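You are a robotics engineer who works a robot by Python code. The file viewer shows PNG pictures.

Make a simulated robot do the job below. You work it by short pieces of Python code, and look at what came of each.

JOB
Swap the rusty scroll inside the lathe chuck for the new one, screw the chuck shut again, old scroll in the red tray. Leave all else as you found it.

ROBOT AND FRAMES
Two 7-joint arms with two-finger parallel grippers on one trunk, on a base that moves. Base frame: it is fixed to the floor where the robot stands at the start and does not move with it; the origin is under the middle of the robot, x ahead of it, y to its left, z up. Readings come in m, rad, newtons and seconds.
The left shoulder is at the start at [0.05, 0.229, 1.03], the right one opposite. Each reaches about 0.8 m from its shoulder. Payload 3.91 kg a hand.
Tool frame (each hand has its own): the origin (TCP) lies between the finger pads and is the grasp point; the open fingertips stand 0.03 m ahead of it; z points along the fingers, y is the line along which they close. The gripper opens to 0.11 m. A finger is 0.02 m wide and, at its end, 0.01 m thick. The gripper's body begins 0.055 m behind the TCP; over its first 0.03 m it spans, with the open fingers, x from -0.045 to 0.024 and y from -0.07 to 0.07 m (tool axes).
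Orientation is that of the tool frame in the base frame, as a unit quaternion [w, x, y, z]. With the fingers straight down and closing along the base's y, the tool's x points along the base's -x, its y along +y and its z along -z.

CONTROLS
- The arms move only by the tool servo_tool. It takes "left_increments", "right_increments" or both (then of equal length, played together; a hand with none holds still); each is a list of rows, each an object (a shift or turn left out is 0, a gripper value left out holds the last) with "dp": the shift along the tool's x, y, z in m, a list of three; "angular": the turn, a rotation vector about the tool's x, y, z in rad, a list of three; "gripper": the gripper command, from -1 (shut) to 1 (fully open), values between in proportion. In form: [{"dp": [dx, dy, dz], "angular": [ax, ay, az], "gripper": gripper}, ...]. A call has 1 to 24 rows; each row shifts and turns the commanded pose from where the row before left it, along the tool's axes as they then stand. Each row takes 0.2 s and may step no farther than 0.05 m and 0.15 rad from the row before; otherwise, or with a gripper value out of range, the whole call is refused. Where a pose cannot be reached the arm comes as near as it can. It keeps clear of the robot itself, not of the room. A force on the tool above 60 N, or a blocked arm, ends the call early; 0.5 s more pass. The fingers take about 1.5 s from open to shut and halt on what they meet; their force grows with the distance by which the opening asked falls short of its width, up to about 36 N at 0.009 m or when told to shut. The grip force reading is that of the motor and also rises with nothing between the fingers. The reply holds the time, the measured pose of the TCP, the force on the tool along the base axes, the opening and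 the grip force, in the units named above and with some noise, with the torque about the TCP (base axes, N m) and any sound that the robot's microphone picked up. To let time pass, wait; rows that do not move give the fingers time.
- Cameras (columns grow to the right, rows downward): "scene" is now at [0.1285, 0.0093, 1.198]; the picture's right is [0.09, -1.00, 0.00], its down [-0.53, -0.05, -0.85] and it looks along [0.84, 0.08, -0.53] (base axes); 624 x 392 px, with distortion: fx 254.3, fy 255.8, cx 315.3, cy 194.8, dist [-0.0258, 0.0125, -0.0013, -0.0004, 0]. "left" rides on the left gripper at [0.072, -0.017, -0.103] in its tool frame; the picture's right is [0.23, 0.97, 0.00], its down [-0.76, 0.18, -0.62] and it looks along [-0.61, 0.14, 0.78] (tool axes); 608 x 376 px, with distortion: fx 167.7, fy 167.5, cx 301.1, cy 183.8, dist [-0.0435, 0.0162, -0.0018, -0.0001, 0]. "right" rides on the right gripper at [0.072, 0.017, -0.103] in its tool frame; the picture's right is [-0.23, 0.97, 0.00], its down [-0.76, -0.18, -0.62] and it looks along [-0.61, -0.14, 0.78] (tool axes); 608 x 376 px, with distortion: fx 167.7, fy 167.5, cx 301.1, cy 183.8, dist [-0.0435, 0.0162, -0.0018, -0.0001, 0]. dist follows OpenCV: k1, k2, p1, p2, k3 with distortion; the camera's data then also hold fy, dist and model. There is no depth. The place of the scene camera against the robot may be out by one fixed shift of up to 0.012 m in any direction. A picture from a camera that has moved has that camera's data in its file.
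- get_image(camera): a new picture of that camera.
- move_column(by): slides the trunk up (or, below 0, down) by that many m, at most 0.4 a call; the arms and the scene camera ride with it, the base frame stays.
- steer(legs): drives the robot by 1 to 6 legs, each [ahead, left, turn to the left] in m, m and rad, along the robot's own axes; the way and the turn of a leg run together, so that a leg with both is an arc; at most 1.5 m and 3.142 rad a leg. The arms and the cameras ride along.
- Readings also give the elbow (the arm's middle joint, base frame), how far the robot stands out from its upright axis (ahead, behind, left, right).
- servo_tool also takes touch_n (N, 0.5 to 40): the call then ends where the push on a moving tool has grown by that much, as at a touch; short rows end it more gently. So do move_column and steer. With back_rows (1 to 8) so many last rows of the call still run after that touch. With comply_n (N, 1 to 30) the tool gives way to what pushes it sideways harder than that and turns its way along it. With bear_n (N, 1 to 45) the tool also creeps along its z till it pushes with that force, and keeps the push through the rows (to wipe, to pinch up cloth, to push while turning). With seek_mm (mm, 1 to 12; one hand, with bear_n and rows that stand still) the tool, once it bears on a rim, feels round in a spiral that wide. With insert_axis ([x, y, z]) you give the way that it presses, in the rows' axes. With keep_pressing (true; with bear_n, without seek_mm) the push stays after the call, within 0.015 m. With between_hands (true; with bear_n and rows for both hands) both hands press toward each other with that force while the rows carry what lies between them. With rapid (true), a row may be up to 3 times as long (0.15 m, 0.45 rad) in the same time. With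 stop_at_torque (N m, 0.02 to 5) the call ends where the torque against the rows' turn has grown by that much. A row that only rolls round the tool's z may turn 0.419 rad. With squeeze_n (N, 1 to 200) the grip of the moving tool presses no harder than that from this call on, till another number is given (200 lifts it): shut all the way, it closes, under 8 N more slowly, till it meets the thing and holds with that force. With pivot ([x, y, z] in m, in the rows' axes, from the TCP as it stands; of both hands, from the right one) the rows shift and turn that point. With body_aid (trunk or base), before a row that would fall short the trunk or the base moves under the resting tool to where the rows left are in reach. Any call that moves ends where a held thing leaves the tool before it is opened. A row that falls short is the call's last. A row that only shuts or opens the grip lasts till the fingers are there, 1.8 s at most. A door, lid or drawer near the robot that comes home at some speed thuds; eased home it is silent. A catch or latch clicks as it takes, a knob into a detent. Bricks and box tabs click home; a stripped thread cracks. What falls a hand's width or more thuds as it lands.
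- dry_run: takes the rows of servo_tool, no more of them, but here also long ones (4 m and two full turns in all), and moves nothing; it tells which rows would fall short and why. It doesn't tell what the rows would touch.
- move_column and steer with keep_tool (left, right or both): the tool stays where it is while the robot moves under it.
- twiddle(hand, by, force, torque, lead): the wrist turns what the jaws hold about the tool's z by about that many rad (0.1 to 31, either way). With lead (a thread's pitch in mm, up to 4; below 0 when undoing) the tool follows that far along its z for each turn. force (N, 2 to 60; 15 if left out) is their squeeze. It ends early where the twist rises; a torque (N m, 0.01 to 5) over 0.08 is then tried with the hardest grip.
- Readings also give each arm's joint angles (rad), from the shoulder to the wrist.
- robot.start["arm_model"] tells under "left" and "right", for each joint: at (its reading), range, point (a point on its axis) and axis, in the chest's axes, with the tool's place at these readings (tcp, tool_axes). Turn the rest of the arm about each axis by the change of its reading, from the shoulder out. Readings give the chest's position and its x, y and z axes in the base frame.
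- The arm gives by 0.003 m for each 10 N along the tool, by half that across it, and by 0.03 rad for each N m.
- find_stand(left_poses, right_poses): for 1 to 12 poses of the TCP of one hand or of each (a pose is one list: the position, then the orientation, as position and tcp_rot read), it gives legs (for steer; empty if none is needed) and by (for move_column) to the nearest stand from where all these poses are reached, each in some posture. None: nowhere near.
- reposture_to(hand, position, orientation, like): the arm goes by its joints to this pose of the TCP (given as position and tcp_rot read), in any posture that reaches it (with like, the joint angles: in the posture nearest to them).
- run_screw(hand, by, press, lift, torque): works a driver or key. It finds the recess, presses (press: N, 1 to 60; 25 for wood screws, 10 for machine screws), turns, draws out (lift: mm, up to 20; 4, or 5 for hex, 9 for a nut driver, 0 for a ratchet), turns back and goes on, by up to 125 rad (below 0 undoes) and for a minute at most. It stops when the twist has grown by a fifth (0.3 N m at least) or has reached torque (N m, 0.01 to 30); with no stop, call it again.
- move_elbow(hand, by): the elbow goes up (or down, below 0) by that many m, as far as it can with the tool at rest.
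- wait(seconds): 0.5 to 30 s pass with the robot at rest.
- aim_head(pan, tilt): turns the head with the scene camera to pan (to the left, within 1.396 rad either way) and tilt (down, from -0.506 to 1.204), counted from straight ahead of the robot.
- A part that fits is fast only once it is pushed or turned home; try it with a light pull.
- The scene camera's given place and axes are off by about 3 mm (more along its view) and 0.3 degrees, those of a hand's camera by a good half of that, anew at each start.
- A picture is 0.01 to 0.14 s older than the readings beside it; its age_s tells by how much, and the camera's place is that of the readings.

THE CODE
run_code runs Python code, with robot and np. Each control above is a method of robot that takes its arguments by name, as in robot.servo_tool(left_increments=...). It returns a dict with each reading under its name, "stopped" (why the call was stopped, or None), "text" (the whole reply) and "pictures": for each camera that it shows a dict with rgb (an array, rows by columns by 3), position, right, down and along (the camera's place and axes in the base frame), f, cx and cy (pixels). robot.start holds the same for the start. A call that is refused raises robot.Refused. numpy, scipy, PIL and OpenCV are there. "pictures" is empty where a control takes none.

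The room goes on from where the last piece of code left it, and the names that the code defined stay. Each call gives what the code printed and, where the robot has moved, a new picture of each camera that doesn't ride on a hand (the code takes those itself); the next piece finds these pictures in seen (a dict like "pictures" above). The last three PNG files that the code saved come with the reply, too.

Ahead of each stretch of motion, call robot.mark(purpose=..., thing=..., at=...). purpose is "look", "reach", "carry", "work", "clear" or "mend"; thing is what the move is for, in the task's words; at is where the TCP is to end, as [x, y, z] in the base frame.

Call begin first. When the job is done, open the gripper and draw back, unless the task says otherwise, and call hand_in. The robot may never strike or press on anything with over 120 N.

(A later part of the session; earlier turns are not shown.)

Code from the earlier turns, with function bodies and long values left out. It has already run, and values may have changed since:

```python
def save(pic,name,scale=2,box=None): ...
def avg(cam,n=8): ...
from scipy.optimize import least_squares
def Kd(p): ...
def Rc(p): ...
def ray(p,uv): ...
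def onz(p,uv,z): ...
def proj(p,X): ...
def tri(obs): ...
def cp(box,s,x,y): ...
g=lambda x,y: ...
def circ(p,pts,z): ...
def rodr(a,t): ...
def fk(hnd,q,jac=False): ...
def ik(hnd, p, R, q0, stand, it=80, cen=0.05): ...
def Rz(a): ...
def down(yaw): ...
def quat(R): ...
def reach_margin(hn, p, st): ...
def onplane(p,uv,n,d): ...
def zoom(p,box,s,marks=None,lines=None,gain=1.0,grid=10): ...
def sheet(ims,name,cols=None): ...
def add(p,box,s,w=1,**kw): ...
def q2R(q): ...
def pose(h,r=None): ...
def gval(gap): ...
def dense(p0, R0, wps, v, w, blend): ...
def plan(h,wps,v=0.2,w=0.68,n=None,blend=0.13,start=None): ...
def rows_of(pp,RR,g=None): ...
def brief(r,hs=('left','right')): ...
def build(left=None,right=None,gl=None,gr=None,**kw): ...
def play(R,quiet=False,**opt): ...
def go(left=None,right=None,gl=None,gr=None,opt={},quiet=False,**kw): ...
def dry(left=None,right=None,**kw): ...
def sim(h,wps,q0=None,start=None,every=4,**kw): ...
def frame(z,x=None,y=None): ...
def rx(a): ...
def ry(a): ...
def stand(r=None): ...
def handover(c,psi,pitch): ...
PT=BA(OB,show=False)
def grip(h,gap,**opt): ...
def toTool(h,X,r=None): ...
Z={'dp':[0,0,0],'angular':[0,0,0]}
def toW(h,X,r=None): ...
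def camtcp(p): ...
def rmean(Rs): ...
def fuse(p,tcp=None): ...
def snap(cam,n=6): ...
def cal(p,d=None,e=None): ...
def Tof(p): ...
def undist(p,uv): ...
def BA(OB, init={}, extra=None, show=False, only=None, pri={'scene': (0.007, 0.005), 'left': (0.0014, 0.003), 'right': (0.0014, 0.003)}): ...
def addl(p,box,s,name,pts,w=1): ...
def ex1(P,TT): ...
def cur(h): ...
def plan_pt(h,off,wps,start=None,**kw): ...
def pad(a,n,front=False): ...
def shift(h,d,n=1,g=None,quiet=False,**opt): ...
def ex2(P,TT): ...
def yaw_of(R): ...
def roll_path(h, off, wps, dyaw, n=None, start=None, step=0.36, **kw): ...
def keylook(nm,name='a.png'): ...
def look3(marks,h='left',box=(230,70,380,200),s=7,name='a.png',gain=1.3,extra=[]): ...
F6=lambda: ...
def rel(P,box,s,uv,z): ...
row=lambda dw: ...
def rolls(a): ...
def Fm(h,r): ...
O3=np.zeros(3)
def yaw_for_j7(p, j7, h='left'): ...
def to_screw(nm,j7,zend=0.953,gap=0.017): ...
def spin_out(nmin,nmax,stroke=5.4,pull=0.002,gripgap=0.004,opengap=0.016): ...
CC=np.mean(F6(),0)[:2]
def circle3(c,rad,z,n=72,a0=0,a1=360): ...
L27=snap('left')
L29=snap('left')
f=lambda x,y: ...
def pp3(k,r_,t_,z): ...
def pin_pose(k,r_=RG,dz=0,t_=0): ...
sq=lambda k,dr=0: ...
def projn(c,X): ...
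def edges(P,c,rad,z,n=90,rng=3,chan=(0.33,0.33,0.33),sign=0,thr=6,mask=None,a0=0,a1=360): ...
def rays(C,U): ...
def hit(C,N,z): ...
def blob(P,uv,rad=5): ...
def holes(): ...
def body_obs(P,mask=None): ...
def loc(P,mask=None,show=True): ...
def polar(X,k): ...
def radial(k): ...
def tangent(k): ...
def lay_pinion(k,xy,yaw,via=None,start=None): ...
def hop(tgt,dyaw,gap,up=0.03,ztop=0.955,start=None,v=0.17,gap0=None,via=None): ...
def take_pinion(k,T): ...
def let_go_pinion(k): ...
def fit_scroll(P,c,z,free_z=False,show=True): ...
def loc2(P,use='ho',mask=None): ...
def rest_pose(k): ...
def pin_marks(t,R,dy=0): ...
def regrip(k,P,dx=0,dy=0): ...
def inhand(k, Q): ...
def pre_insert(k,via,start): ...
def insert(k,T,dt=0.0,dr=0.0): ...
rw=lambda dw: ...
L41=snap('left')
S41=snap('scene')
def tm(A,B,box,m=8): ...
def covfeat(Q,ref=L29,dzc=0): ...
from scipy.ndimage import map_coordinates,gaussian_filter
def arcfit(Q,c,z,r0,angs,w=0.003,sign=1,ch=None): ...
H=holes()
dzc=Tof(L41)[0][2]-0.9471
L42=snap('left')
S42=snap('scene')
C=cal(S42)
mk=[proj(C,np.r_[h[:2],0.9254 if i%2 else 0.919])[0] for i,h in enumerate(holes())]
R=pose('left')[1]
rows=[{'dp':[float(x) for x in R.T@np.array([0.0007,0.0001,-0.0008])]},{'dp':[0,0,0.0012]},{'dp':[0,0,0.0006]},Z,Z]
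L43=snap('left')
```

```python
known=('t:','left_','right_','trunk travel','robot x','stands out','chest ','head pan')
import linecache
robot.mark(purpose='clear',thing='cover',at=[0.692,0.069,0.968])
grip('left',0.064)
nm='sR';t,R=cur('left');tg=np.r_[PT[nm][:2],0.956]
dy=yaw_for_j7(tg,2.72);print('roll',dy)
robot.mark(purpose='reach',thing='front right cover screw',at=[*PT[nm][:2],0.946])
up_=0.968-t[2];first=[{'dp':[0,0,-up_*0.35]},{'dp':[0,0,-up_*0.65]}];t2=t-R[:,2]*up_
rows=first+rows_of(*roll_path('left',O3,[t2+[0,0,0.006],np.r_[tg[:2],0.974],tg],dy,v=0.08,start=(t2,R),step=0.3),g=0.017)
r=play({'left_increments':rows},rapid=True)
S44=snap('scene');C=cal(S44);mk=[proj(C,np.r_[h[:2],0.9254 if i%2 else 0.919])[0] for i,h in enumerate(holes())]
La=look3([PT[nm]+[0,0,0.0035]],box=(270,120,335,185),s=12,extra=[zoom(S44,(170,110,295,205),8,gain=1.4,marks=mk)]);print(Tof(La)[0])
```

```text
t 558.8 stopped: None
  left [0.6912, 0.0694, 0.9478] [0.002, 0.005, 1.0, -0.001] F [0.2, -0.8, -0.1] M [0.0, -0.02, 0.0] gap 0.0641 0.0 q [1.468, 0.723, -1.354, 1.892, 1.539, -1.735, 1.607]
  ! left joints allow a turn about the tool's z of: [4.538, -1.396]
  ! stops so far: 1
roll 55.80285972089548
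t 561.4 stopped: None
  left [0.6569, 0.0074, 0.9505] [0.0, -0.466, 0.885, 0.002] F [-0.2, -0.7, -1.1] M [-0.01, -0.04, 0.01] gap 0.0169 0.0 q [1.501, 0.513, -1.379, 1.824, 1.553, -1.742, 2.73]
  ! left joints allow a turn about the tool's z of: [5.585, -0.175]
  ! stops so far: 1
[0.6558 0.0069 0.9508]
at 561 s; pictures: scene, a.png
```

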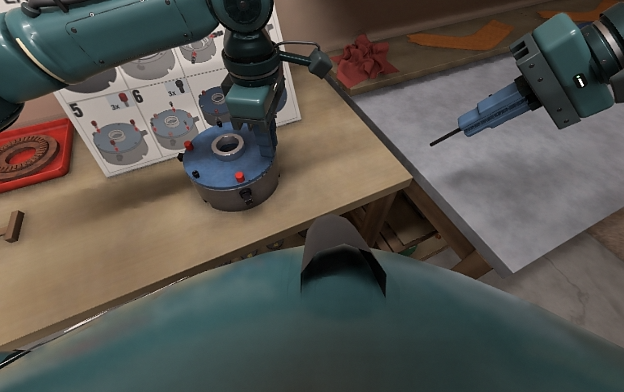

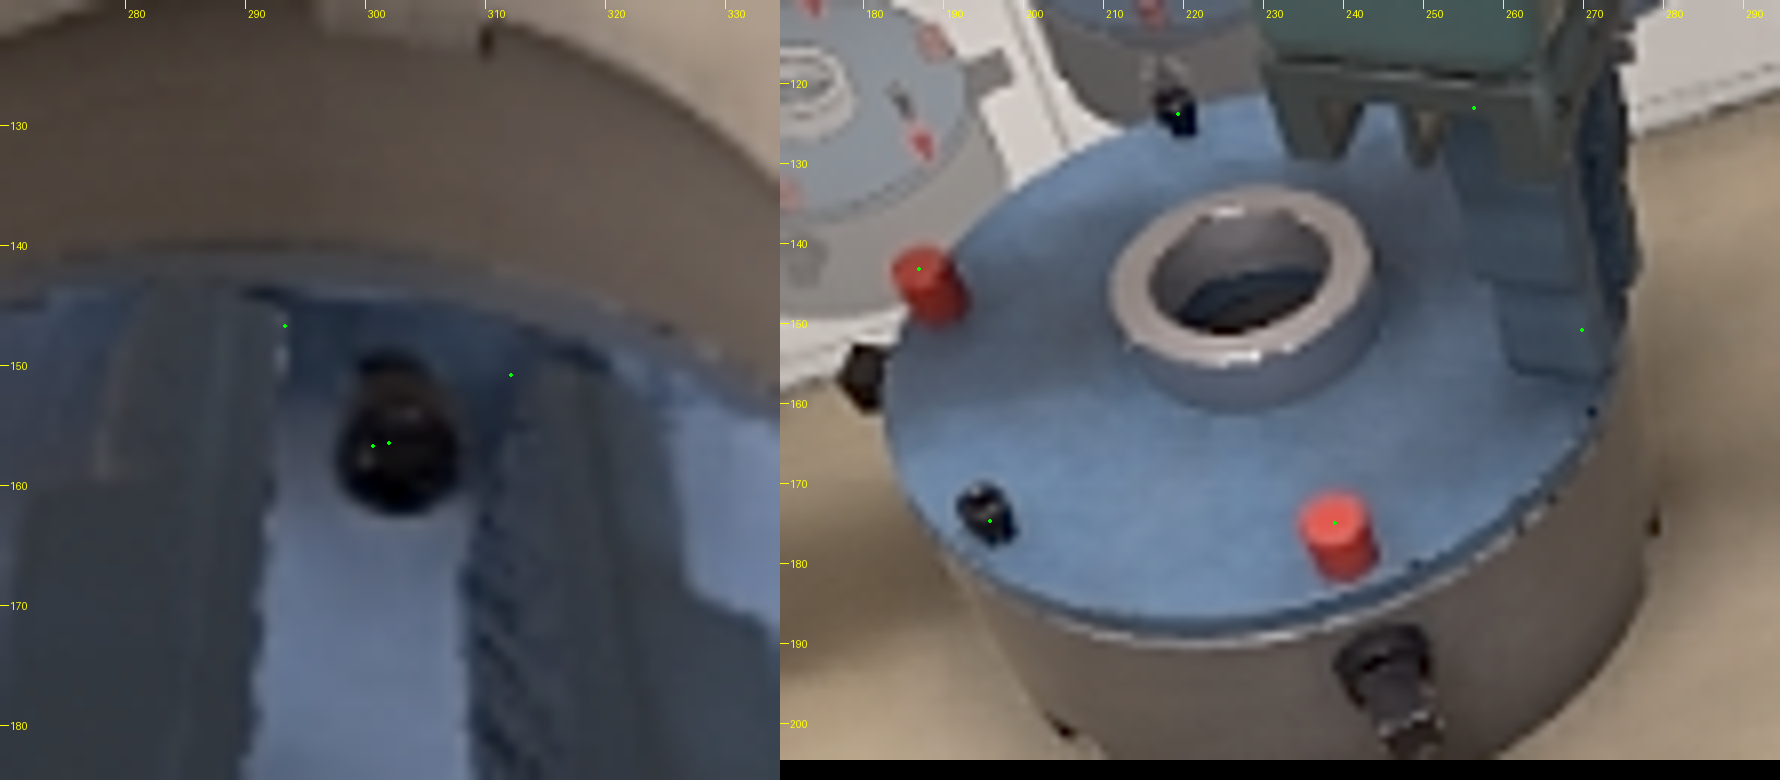

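```python
def spin_in(n,stroke=5.4,gripgap=0.003,opengap=0.016,tq=0.1,first=True):
    lead=0.0009
    for i in range(n):
        A=([{'gripper':gval(opengap)},{'dp':[0,0,-lead]}]+rolls(-stroke)+[Z] if (i or not first) else [])+[{'gripper':gval(gripgap)},{'dp':[0,0,lead]}]
        r=play({'left_increments':A},quiet=True)
        if r['stopped']: brief(r,['left']);return None
        r=play({'left_increments':rolls(stroke)},quiet=True,stop_at_torque=tq)
        print(i,r['t'],r['left_position'],'F',Fm('left',r),'M',r['left_moment'],'gap',r['left_finger_gap'],r['left_grasp_force'],'j7',r['left_joint angles'][6],r['stopped'])
        if r['stopped']: brief(r,['left']);return True
    return False
d=rel(La,(270,120,335,185),12,(398,450),0.9197);print(d)
r=shift('left',[d[0],d[1],0.9458-Tof(La)[0][2]],n=2,touch_n=4)
robot.mark(purpose='work',thing='front right cover screw (spin in)',at=[*PT['sR'][:2],0.945])
done=spin_in(2)
Sa=snap('scene');Lb=look3([PT[nm]+[0,0,0.0035]],box=(270,120,335,185),s=12,extra=[zoom(Sa,(240,125,295,180),14,gain=1.4)]);print(Tof(Lb)[0])
```

```text
[-0.0014  0.0017 -0.0311]
t 562.3 stopped: None
  left [0.6547, 0.0095, 0.946] [0.0, -0.466, 0.885, 0.003] F [-0.2, -0.1, 0.1] M [0.02, -0.01, -0.04] gap 0.0169 0.0 q [1.491, 0.522, -1.382, 1.838, 1.545, -1.735, 2.731]
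  ! left joints allow a turn about the tool's z of: [5.585, -0.175]
  ! stops so far: 1
0 566.0 [0.6539, 0.0096, 0.9459] F [ 0.3 -2.6  0.2] M [-0.04, -0.01, 0.02] gap 0.0085 24.9 j7 -2.662 None
1 573.7 [0.6543, 0.0087, 0.9451] F [-0.4 -4.  -0.3] M [-0.16, 0.03, 0.03] gap 0.0083 25.5 j7 -2.667 None
[0.6543 0.0081 0.9447]
at 574 s; pictures: scene, a.png
```

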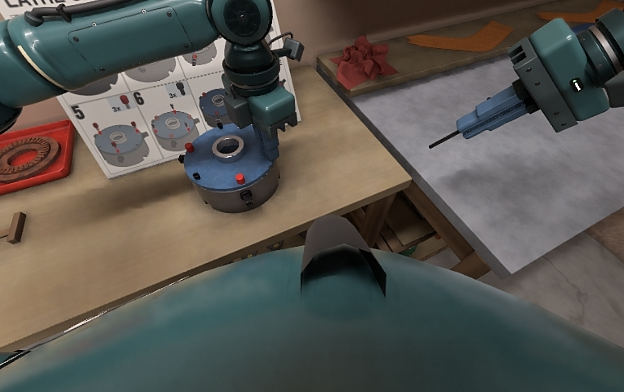

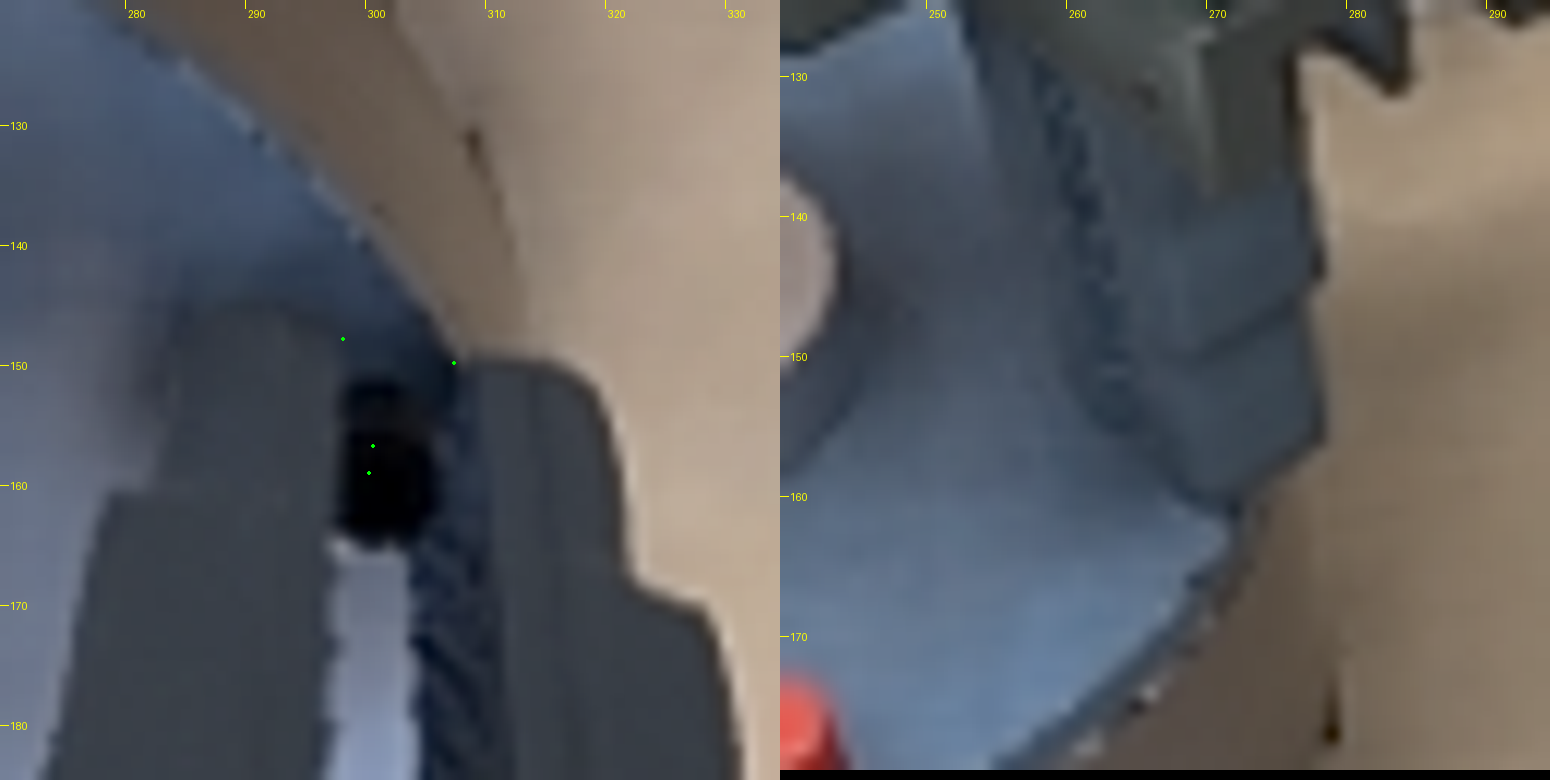

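```python
r=shift('left',[0,-0.0007,0],quiet=True)
done=spin_in(4,first=False)
Sa=snap('scene');Lb=look3([PT[nm]],box=(270,120,335,185),s=12,extra=[zoom(Sa,(240,125,295,180),14,gain=1.4)]);print(Tof(Lb)[0])
```

```text
0 581.5 [0.655, 0.0088, 0.9457] F [ 1.7 -4.9  0.5] M [-0.21, -0.01, 0.04] gap 0.0083 25.9 j7 -2.66 None
1 589.6 [0.6538, 0.0076, 0.946] F [ 1.3 -3.8 -0.4] M [-0.05, 0.03, 0.02] gap 0.0087 25.0 j7 -2.669 None
2 597.5 [0.6549, 0.0082, 0.9472] F [ 0.8 -3.3 -0.8] M [-0.04, -0.12, 0.0] gap 0.0086 24.4 j7 -2.665 None
3 605.2 [0.6542, 0.008, 0.9463] F [-0.6  0.3  0.9] M [0.03, 0.01, 0.03] gap 0.0081 21.4 j7 -2.532 stopped in row 13 (left hand): the torque grew by the amount asked; the commanded pose is now the measured one
t 605.2 stopped: stopped in row 13 (left hand): the torque grew by the amount asked; the commanded pose is now the measured one
  left [0.6542, 0.008, 0.9463] [0.0, 0.838, -0.546, -0.001] F [-0.6, 0.3, 0.9] M [0.03, 0.01, 0.03] gap 0.0081 21.4 q [1.499, 0.52, -1.396, 1.834, 1.548, -1.721, -2.532]
  ! left joints allow a turn about the tool's z of: [0.349, -5.585]
  ! stops so far: 1
  ! stopped in row 13 (left hand): the torque grew by the amount asked; the commanded pose is now the measured one
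[0.6542 0.0081 0.9458]
at 605 s; pictures: scene, a.png
```

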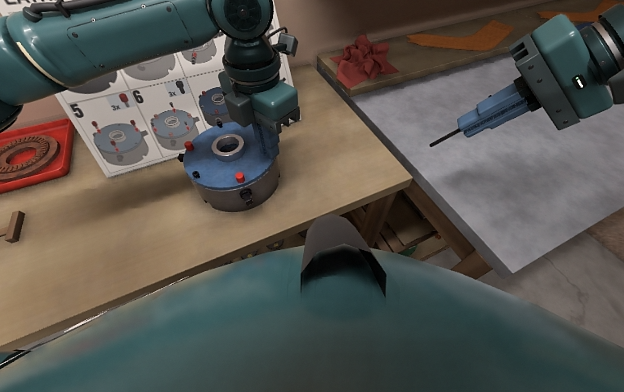

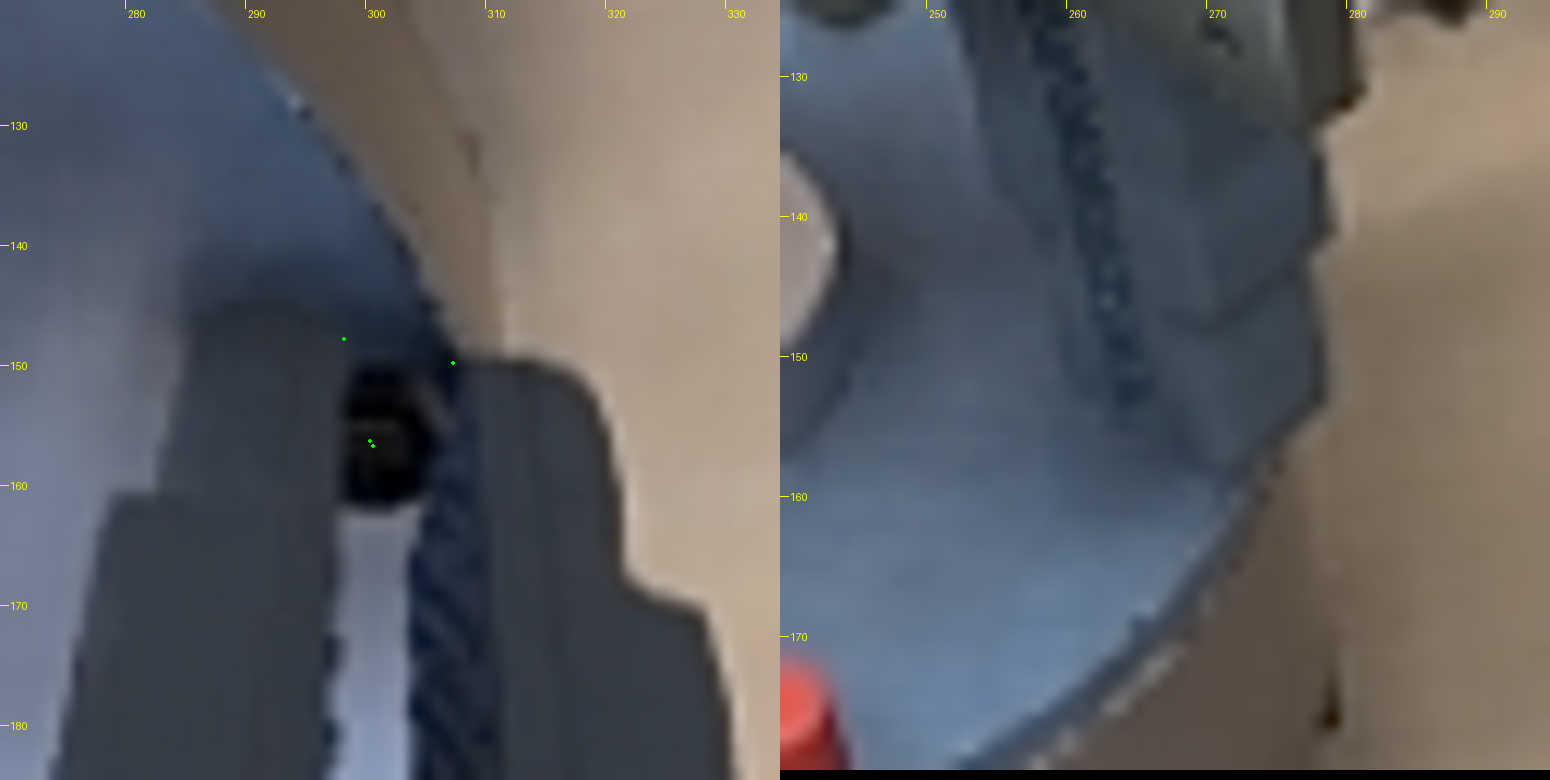

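```python
robot.mark(purpose='reach',thing='rear cover screw',at=[*PT['sB'][:2],0.946])
grip('left',0.016)
nm='sB';r=to_screw(nm,2.72,zend=0.954)
S45=snap('scene');C=cal(S45);mk=[proj(C,np.r_[h[:2],0.9254 if i%2 else 0.919])[0] for i,h in enumerate(holes())]
La=look3([PT[nm]+[0,0,0.0037]],box=(270,120,335,185),s=12,extra=[zoom(S45,(170,110,295,205),8,gain=1.4,marks=mk)]);print(Tof(La)[0])
```

```text
t 605.8 stopped: None
  left [0.6541, 0.0078, 0.9463] [0.0, 0.838, -0.546, -0.001] F [-0.5, 0.0, 0.3] M [0.02, -0.02, 0.01] gap 0.0159 0.1 q [1.499, 0.52, -1.396, 1.834, 1.548, -1.721, -2.532]
  ! left joints allow a turn about the tool's z of: [0.349, -5.585]
  ! stops so far: 1
roll 322.9265722855149
t 610.0 stopped: None
  left [0.764, 0.0689, 0.9543] [0.0, -0.62, 0.784, 0.0] F [-0.6, -0.5, 0.0] M [0.01, 0.03, -0.01] gap 0.0168 0.1 q [1.539, 0.696, -1.414, 1.62, 1.553, -1.709, 2.716]
  ! left joints allow a turn about the tool's z of: [5.585, -0.175]
  ! stops so far: 1
[0.7636 0.0683 0.9545]
at 610 s; pictures: scene, a.png
```

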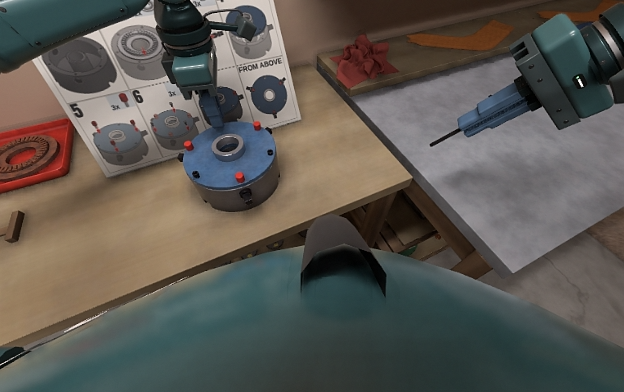

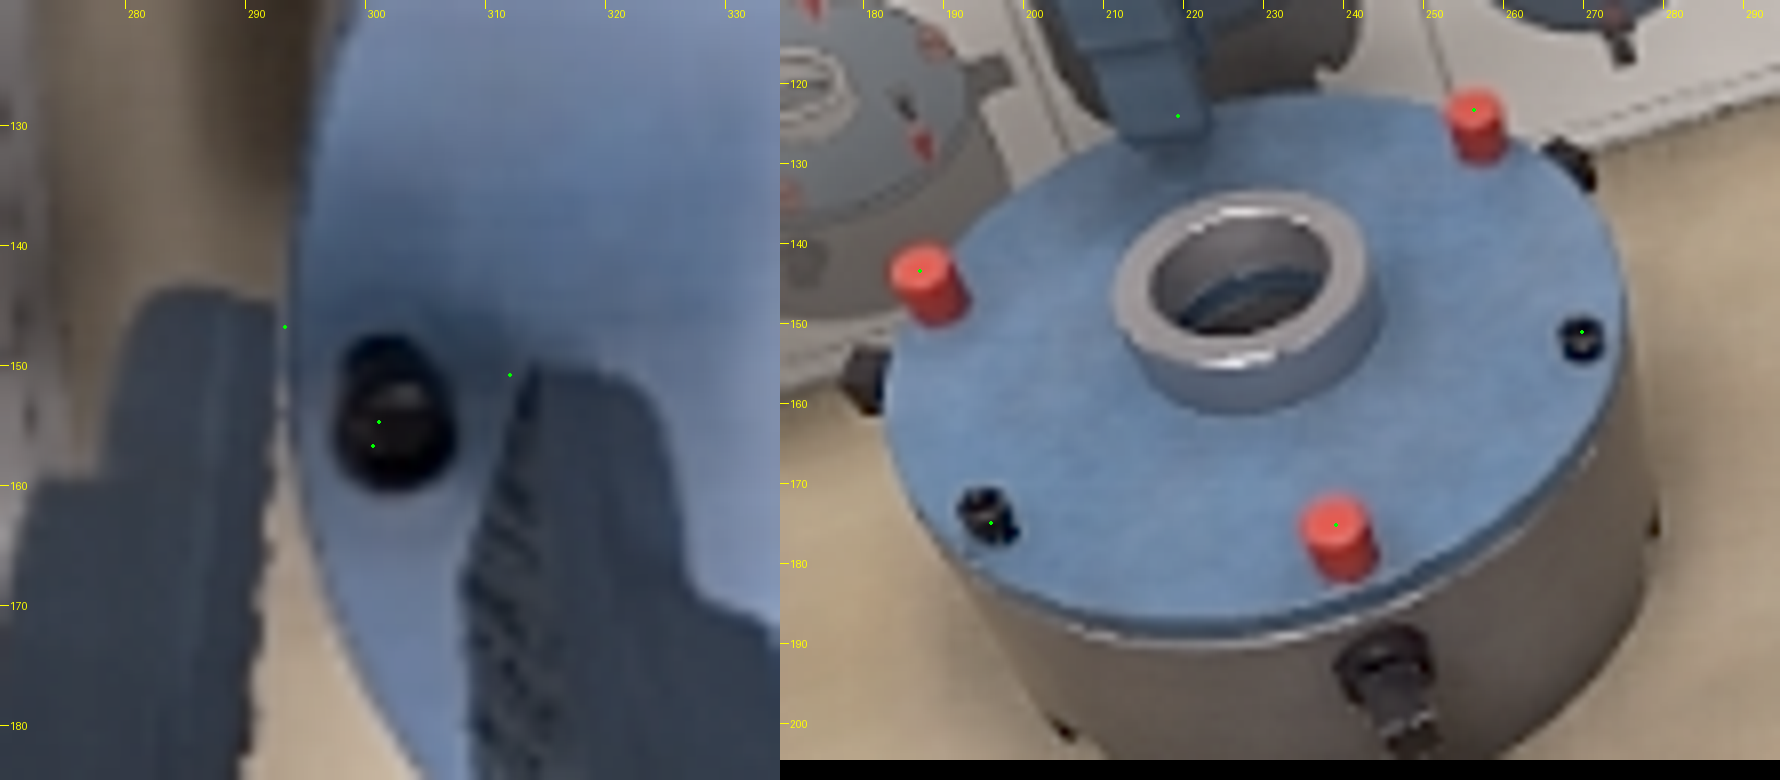

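```python
d=rel(La,(270,120,335,185),12,(390,422),0.9197);print(d)
r=shift('left',[0.8*d[0],0.8*d[1],0.9460-Tof(La)[0][2]],n=2,touch_n=4)
robot.mark(purpose='work',thing='rear cover screw (spin in)',at=[*PT['sB'][:2],0.945])
done=spin_in(7)
Sa=snap('scene');Lb=look3([PT[nm]],box=(270,120,335,185),s=12,extra=[zoom(Sa,(190,95,245,150),14,gain=1.4)]);print(Tof(Lb)[0])
```

```text
[-0.0013  0.0007 -0.0348]
t 610.7 stopped: None
  left [0.7639, 0.0688, 0.9458] [0.0, -0.62, 0.784, 0.0] F [0.2, -0.2, 0.6] M [-0.02, 0.0, 0.01] gap 0.0168 0.0 q [1.524, 0.7, -1.419, 1.63, 1.541, -1.695, 2.723]
  ! left joints allow a turn about the tool's z of: [5.585, -0.175]
  ! stops so far: 1
0 614.5 [0.7625, 0.067, 0.9438] F [ 3.7 -1.7  0.2] M [-0.03, -0.04, 0.02] gap 0.0087 24.2 j7 -2.679 None
1 622.2 [0.7639, 0.0688, 0.9446] F [1.7 0.2 0.3] M [-0.06, 0.0, 0.0] gap 0.0087 24.2 j7 -2.681 None
2 629.7 [0.7627, 0.0688, 0.9446] F [ 0.4 -0.3  0.6] M [-0.01, 0.04, -0.04] gap 0.0087 23.6 j7 -2.683 None
3 637.2 [0.7619, 0.0689, 0.946] F [0.7 1.2 2.5] M [-0.02, -0.02, 0.0] gap 0.0088 23.8 j7 -2.681 None
4 644.7 [0.7636, 0.0681, 0.9448] F [ 2.  -1.7  0.5] M [-0.03, -0.03, 0.01] gap 0.0088 24.5 j7 -2.683 None
5 652.4 [0.7628, 0.0706, 0.9458] F [-1.4 -0.8 -0.2] M [-0.01, 0.09, 0.0] gap 0.0089 21.1 j7 -2.681 None
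6 658.2 [0.7631, 0.069, 0.9459] F [0.2 0.  0. ] M [-0.01, 0.04, 0.03] gap 0.0079 21.2 j7 2.068 stopped in row 4 (left hand): the torque grew by the amount asked; the commanded pose is now the measured one
t 658.2 stopped: stopped in row 4 (left hand): the torque grew by the amount asked; the commanded pose is now the measured one
  left [0.7631, 0.069, 0.9459] [0.001, -0.337, 0.942, -0.002] F [0.2, 0.0, 0.0] M [-0.01, 0.04, 0.03] gap 0.0079 21.2 q [1.525, 0.702, -1.422, 1.63, 1.538, -1.686, 2.068]
  ! left joints allow a turn about the tool's z of: [5.061, -0.873]
  ! stops so far: 1
  ! stopped in row 4 (left hand): the torque grew by the amount asked; the commanded pose is now the measured one
[0.7635 0.0686 0.9457]
at 658 s; pictures: scene, a.png
```

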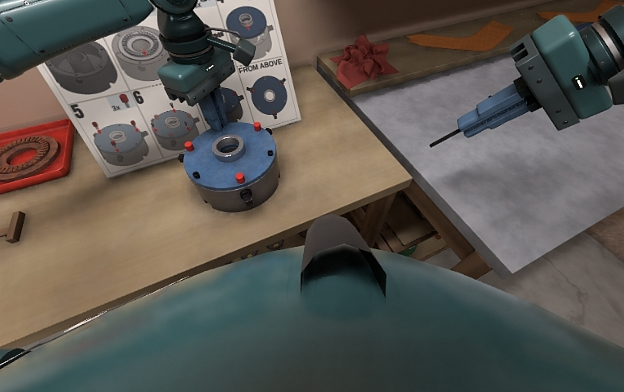

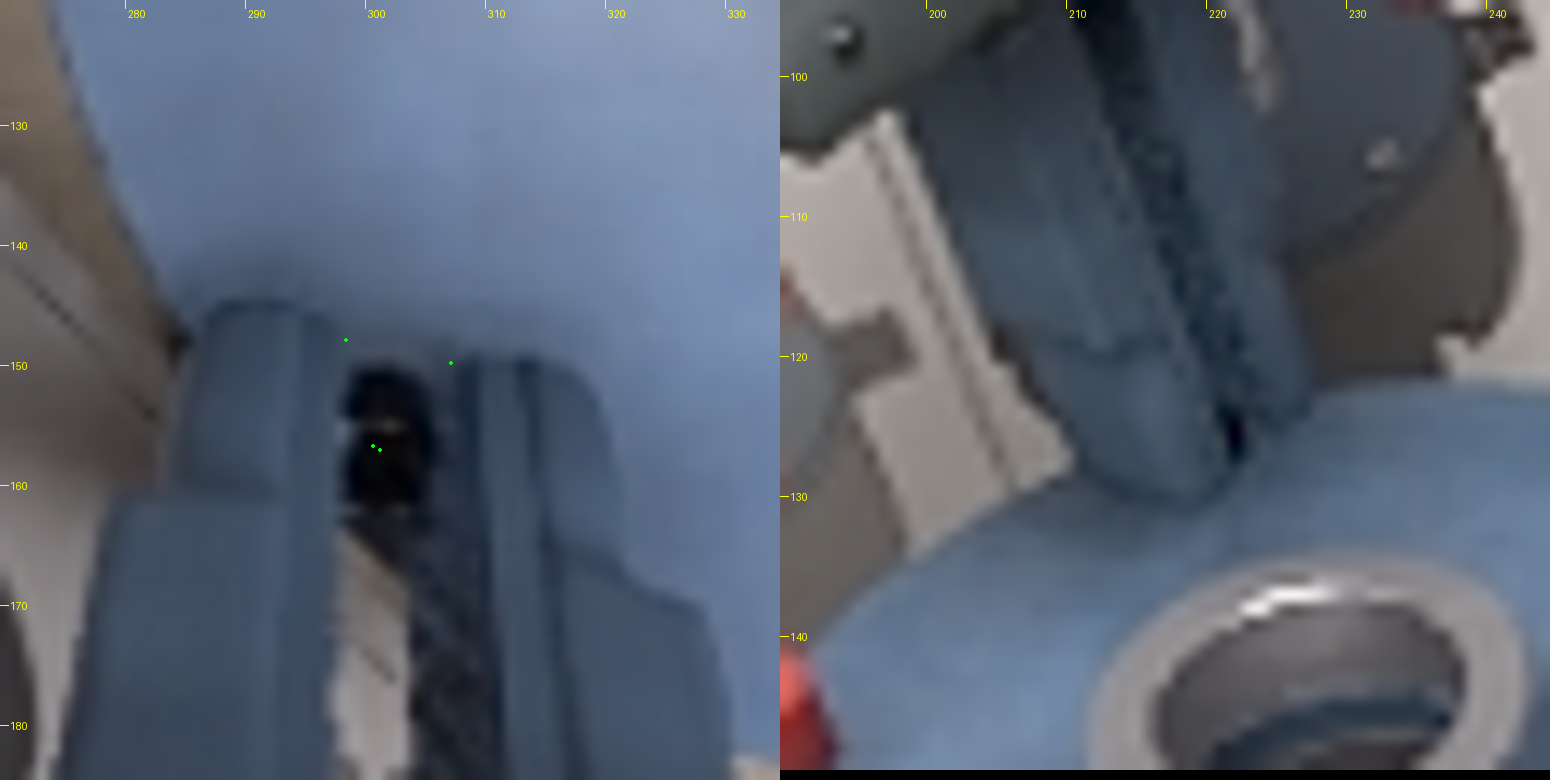

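```python
robot.mark(purpose='reach',thing='front left cover screw',at=[*PT['sL'][:2],0.946])
grip('left',0.016)
nm='sL';r=to_screw(nm,2.78,zend=0.954)
S45=snap('scene');C=cal(S45);mk=[proj(C,np.r_[h[:2],0.9254 if i%2 else 0.919])[0] for i,h in enumerate(holes())]
La=look3([PT[nm]+[0,0,0.0037]],box=(270,120,335,185),s=12,extra=[zoom(S45,(170,110,295,205),8,gain=1.4,marks=mk)]);print(Tof(La)[0])
```

```text
t 658.7 stopped: None
  left [0.7631, 0.069, 0.9458] [0.001, -0.337, 0.942, -0.002] F [0.0, 0.4, 0.2] M [0.01, -0.02, 0.0] gap 0.0157 0.1 q [1.525, 0.702, -1.424, 1.63, 1.538, -1.686, 2.068]
  ! left joints allow a turn about the tool's z of: [5.061, -0.873]
  ! stops so far: 1
roll 24.94158566693725
t 662.1 stopped: None
  left [0.6577, 0.1332, 0.954] [0.001, -0.532, 0.846, -0.001] F [-0.2, 0.5, -0.2] M [0.0, 0.01, -0.04] gap 0.0168 0.1 q [1.553, 0.948, -1.417, 2.152, 1.634, -1.693, 2.787]
  ! left joints allow a turn about the tool's z of: [5.76, -0.175]
  ! stops so far: 1
[0.6577 0.1326 0.9545]
at 662 s; pictures: scene, a.png
```

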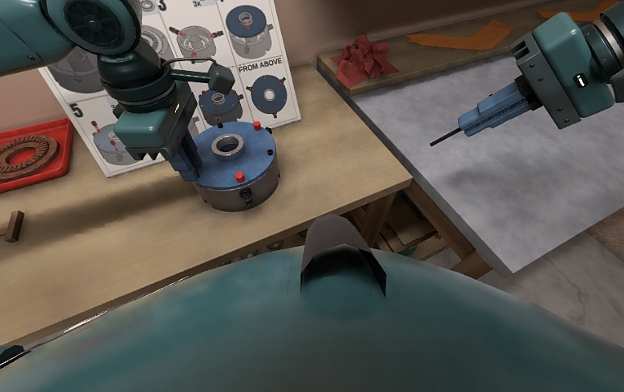

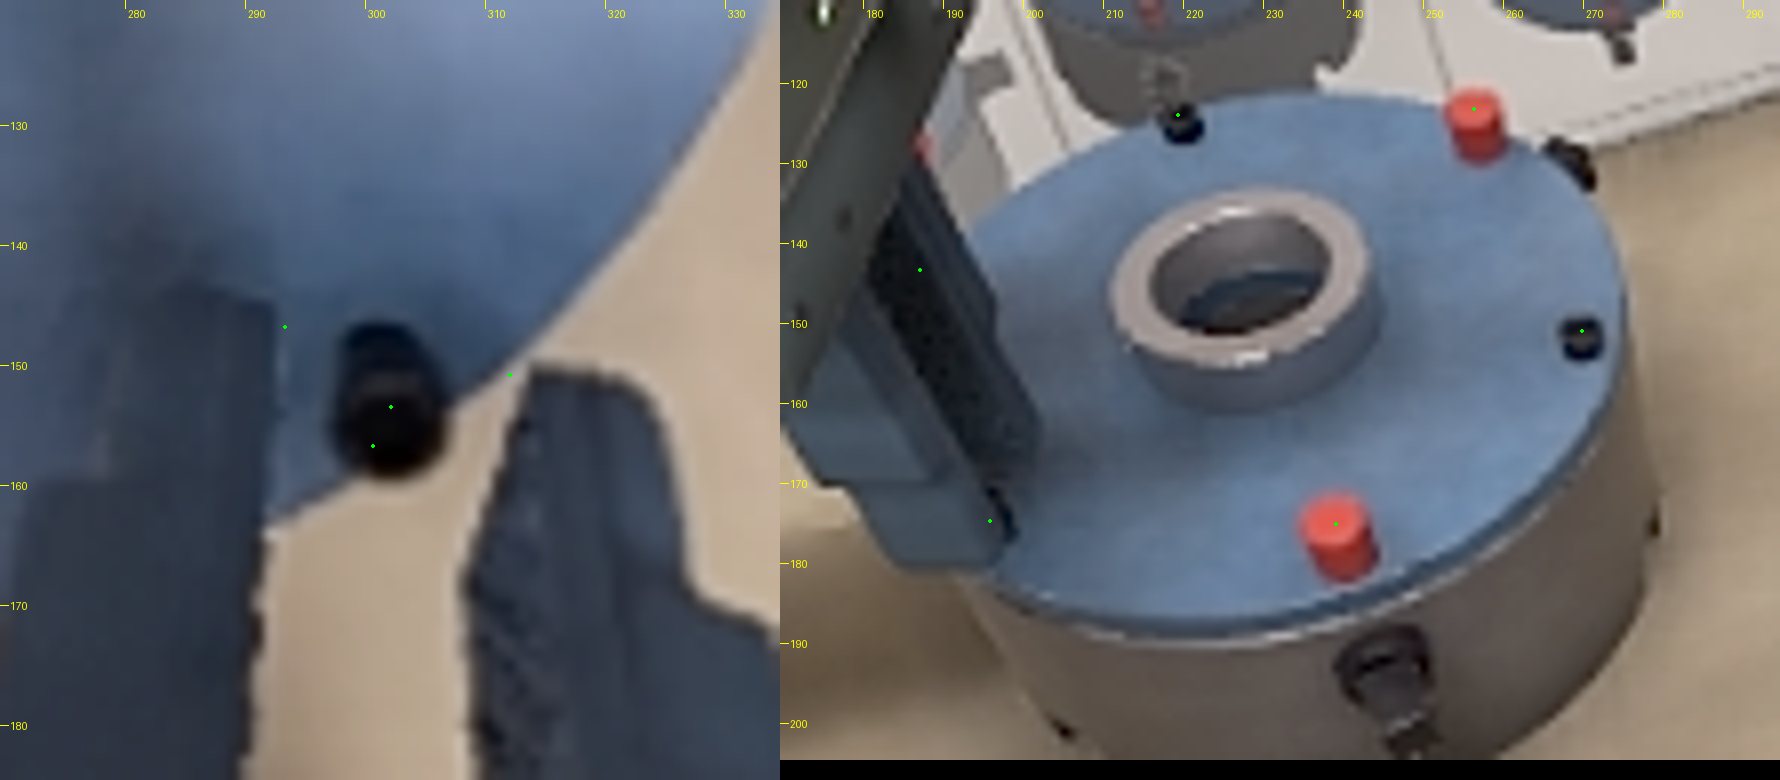

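```python
d=rel(La,(270,120,335,185),12,(385,410),0.9197);print(d)
r=shift('left',[0.9*d[0],0.9*d[1],0.9460-Tof(La)[0][2]],n=2,touch_n=4)
robot.mark(purpose='work',thing='front left cover screw (spin in)',at=[*PT['sL'][:2],0.945])
done=spin_in(7,stroke=5.6)
Sa=snap('scene');Lb=look3([PT[nm]],box=(270,120,335,185),s=12,extra=[zoom(Sa,(170,145,225,200),14,gain=1.4)]);print(Tof(Lb)[0])
```

```text
[-0.0008 -0.0002 -0.0348]
t 662.9 stopped: None
  left [0.6555, 0.1327, 0.9462] [0.001, -0.532, 0.847, -0.001] F [0.4, -0.5, 0.0] M [-0.03, -0.03, 0.01] gap 0.0168 0.0 q [1.536, 0.946, -1.426, 2.159, 1.614, -1.679, 2.791]
  ! left joints allow a turn about the tool's z of: [5.76, -0.175]
  ! stops so far: 1
0 666.9 [0.6556, 0.1334, 0.9459] F [ 0.2 -3.1  0.3] M [-0.03, -0.02, -0.01] gap 0.0092 24.2 j7 -2.819 None
1 675.1 [0.6558, 0.1332, 0.9448] F [-0.1 -0.8 -0.8] M [-0.03, -0.06, 0.0] gap 0.0093 23.9 j7 -2.819 None
2 683.1 [0.655, 0.1328, 0.9453] F [ 0.  -1.1  0.1] M [-0.04, -0.06, 0.02] gap 0.0085 26.0 j7 -2.813 None
3 691.0 [0.6562, 0.1324, 0.9457] F [-1.1 -3.1  1.7] M [-0.07, 0.01, 0.0] gap 0.0087 24.7 j7 -2.819 None
4 699.1 [0.6552, 0.1333, 0.9453] F [-0.3 -1.   1.2] M [-0.05, 0.04, 0.03] gap 0.0088 24.8 j7 -2.817 None
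5 706.4 [0.6562, 0.1309, 0.947] F [ 0.1 -0.6 -0.3] M [-0.02, -0.01, -0.02] gap 0.0079 20.0 j7 -1.068 stopped in row 12 (left hand): the torque grew by the amount asked; the commanded pose is now the measured one
t 706.4 stopped: stopped in row 12 (left hand): the torque grew by the amount asked; the commanded pose is now the measured one
  left [0.6562, 0.1309, 0.947] [0.003, 0.98, 0.201, 0.0] F [0.1, -0.6, -0.3] M [-0.02, -0.01, -0.02] gap 0.0079 20.0 q [1.491, 0.946, -1.381, 2.159, 1.6, -1.696, -1.068]
  ! left joints allow a turn about the tool's z of: [1.92, -4.014]
  ! stops so far: 1
  ! stopped in row 12 (left hand): the torque grew by the amount asked; the commanded pose is now the measured one
[0.6561 0.1318 0.9468]
at 706 s; pictures: scene, a.png
```

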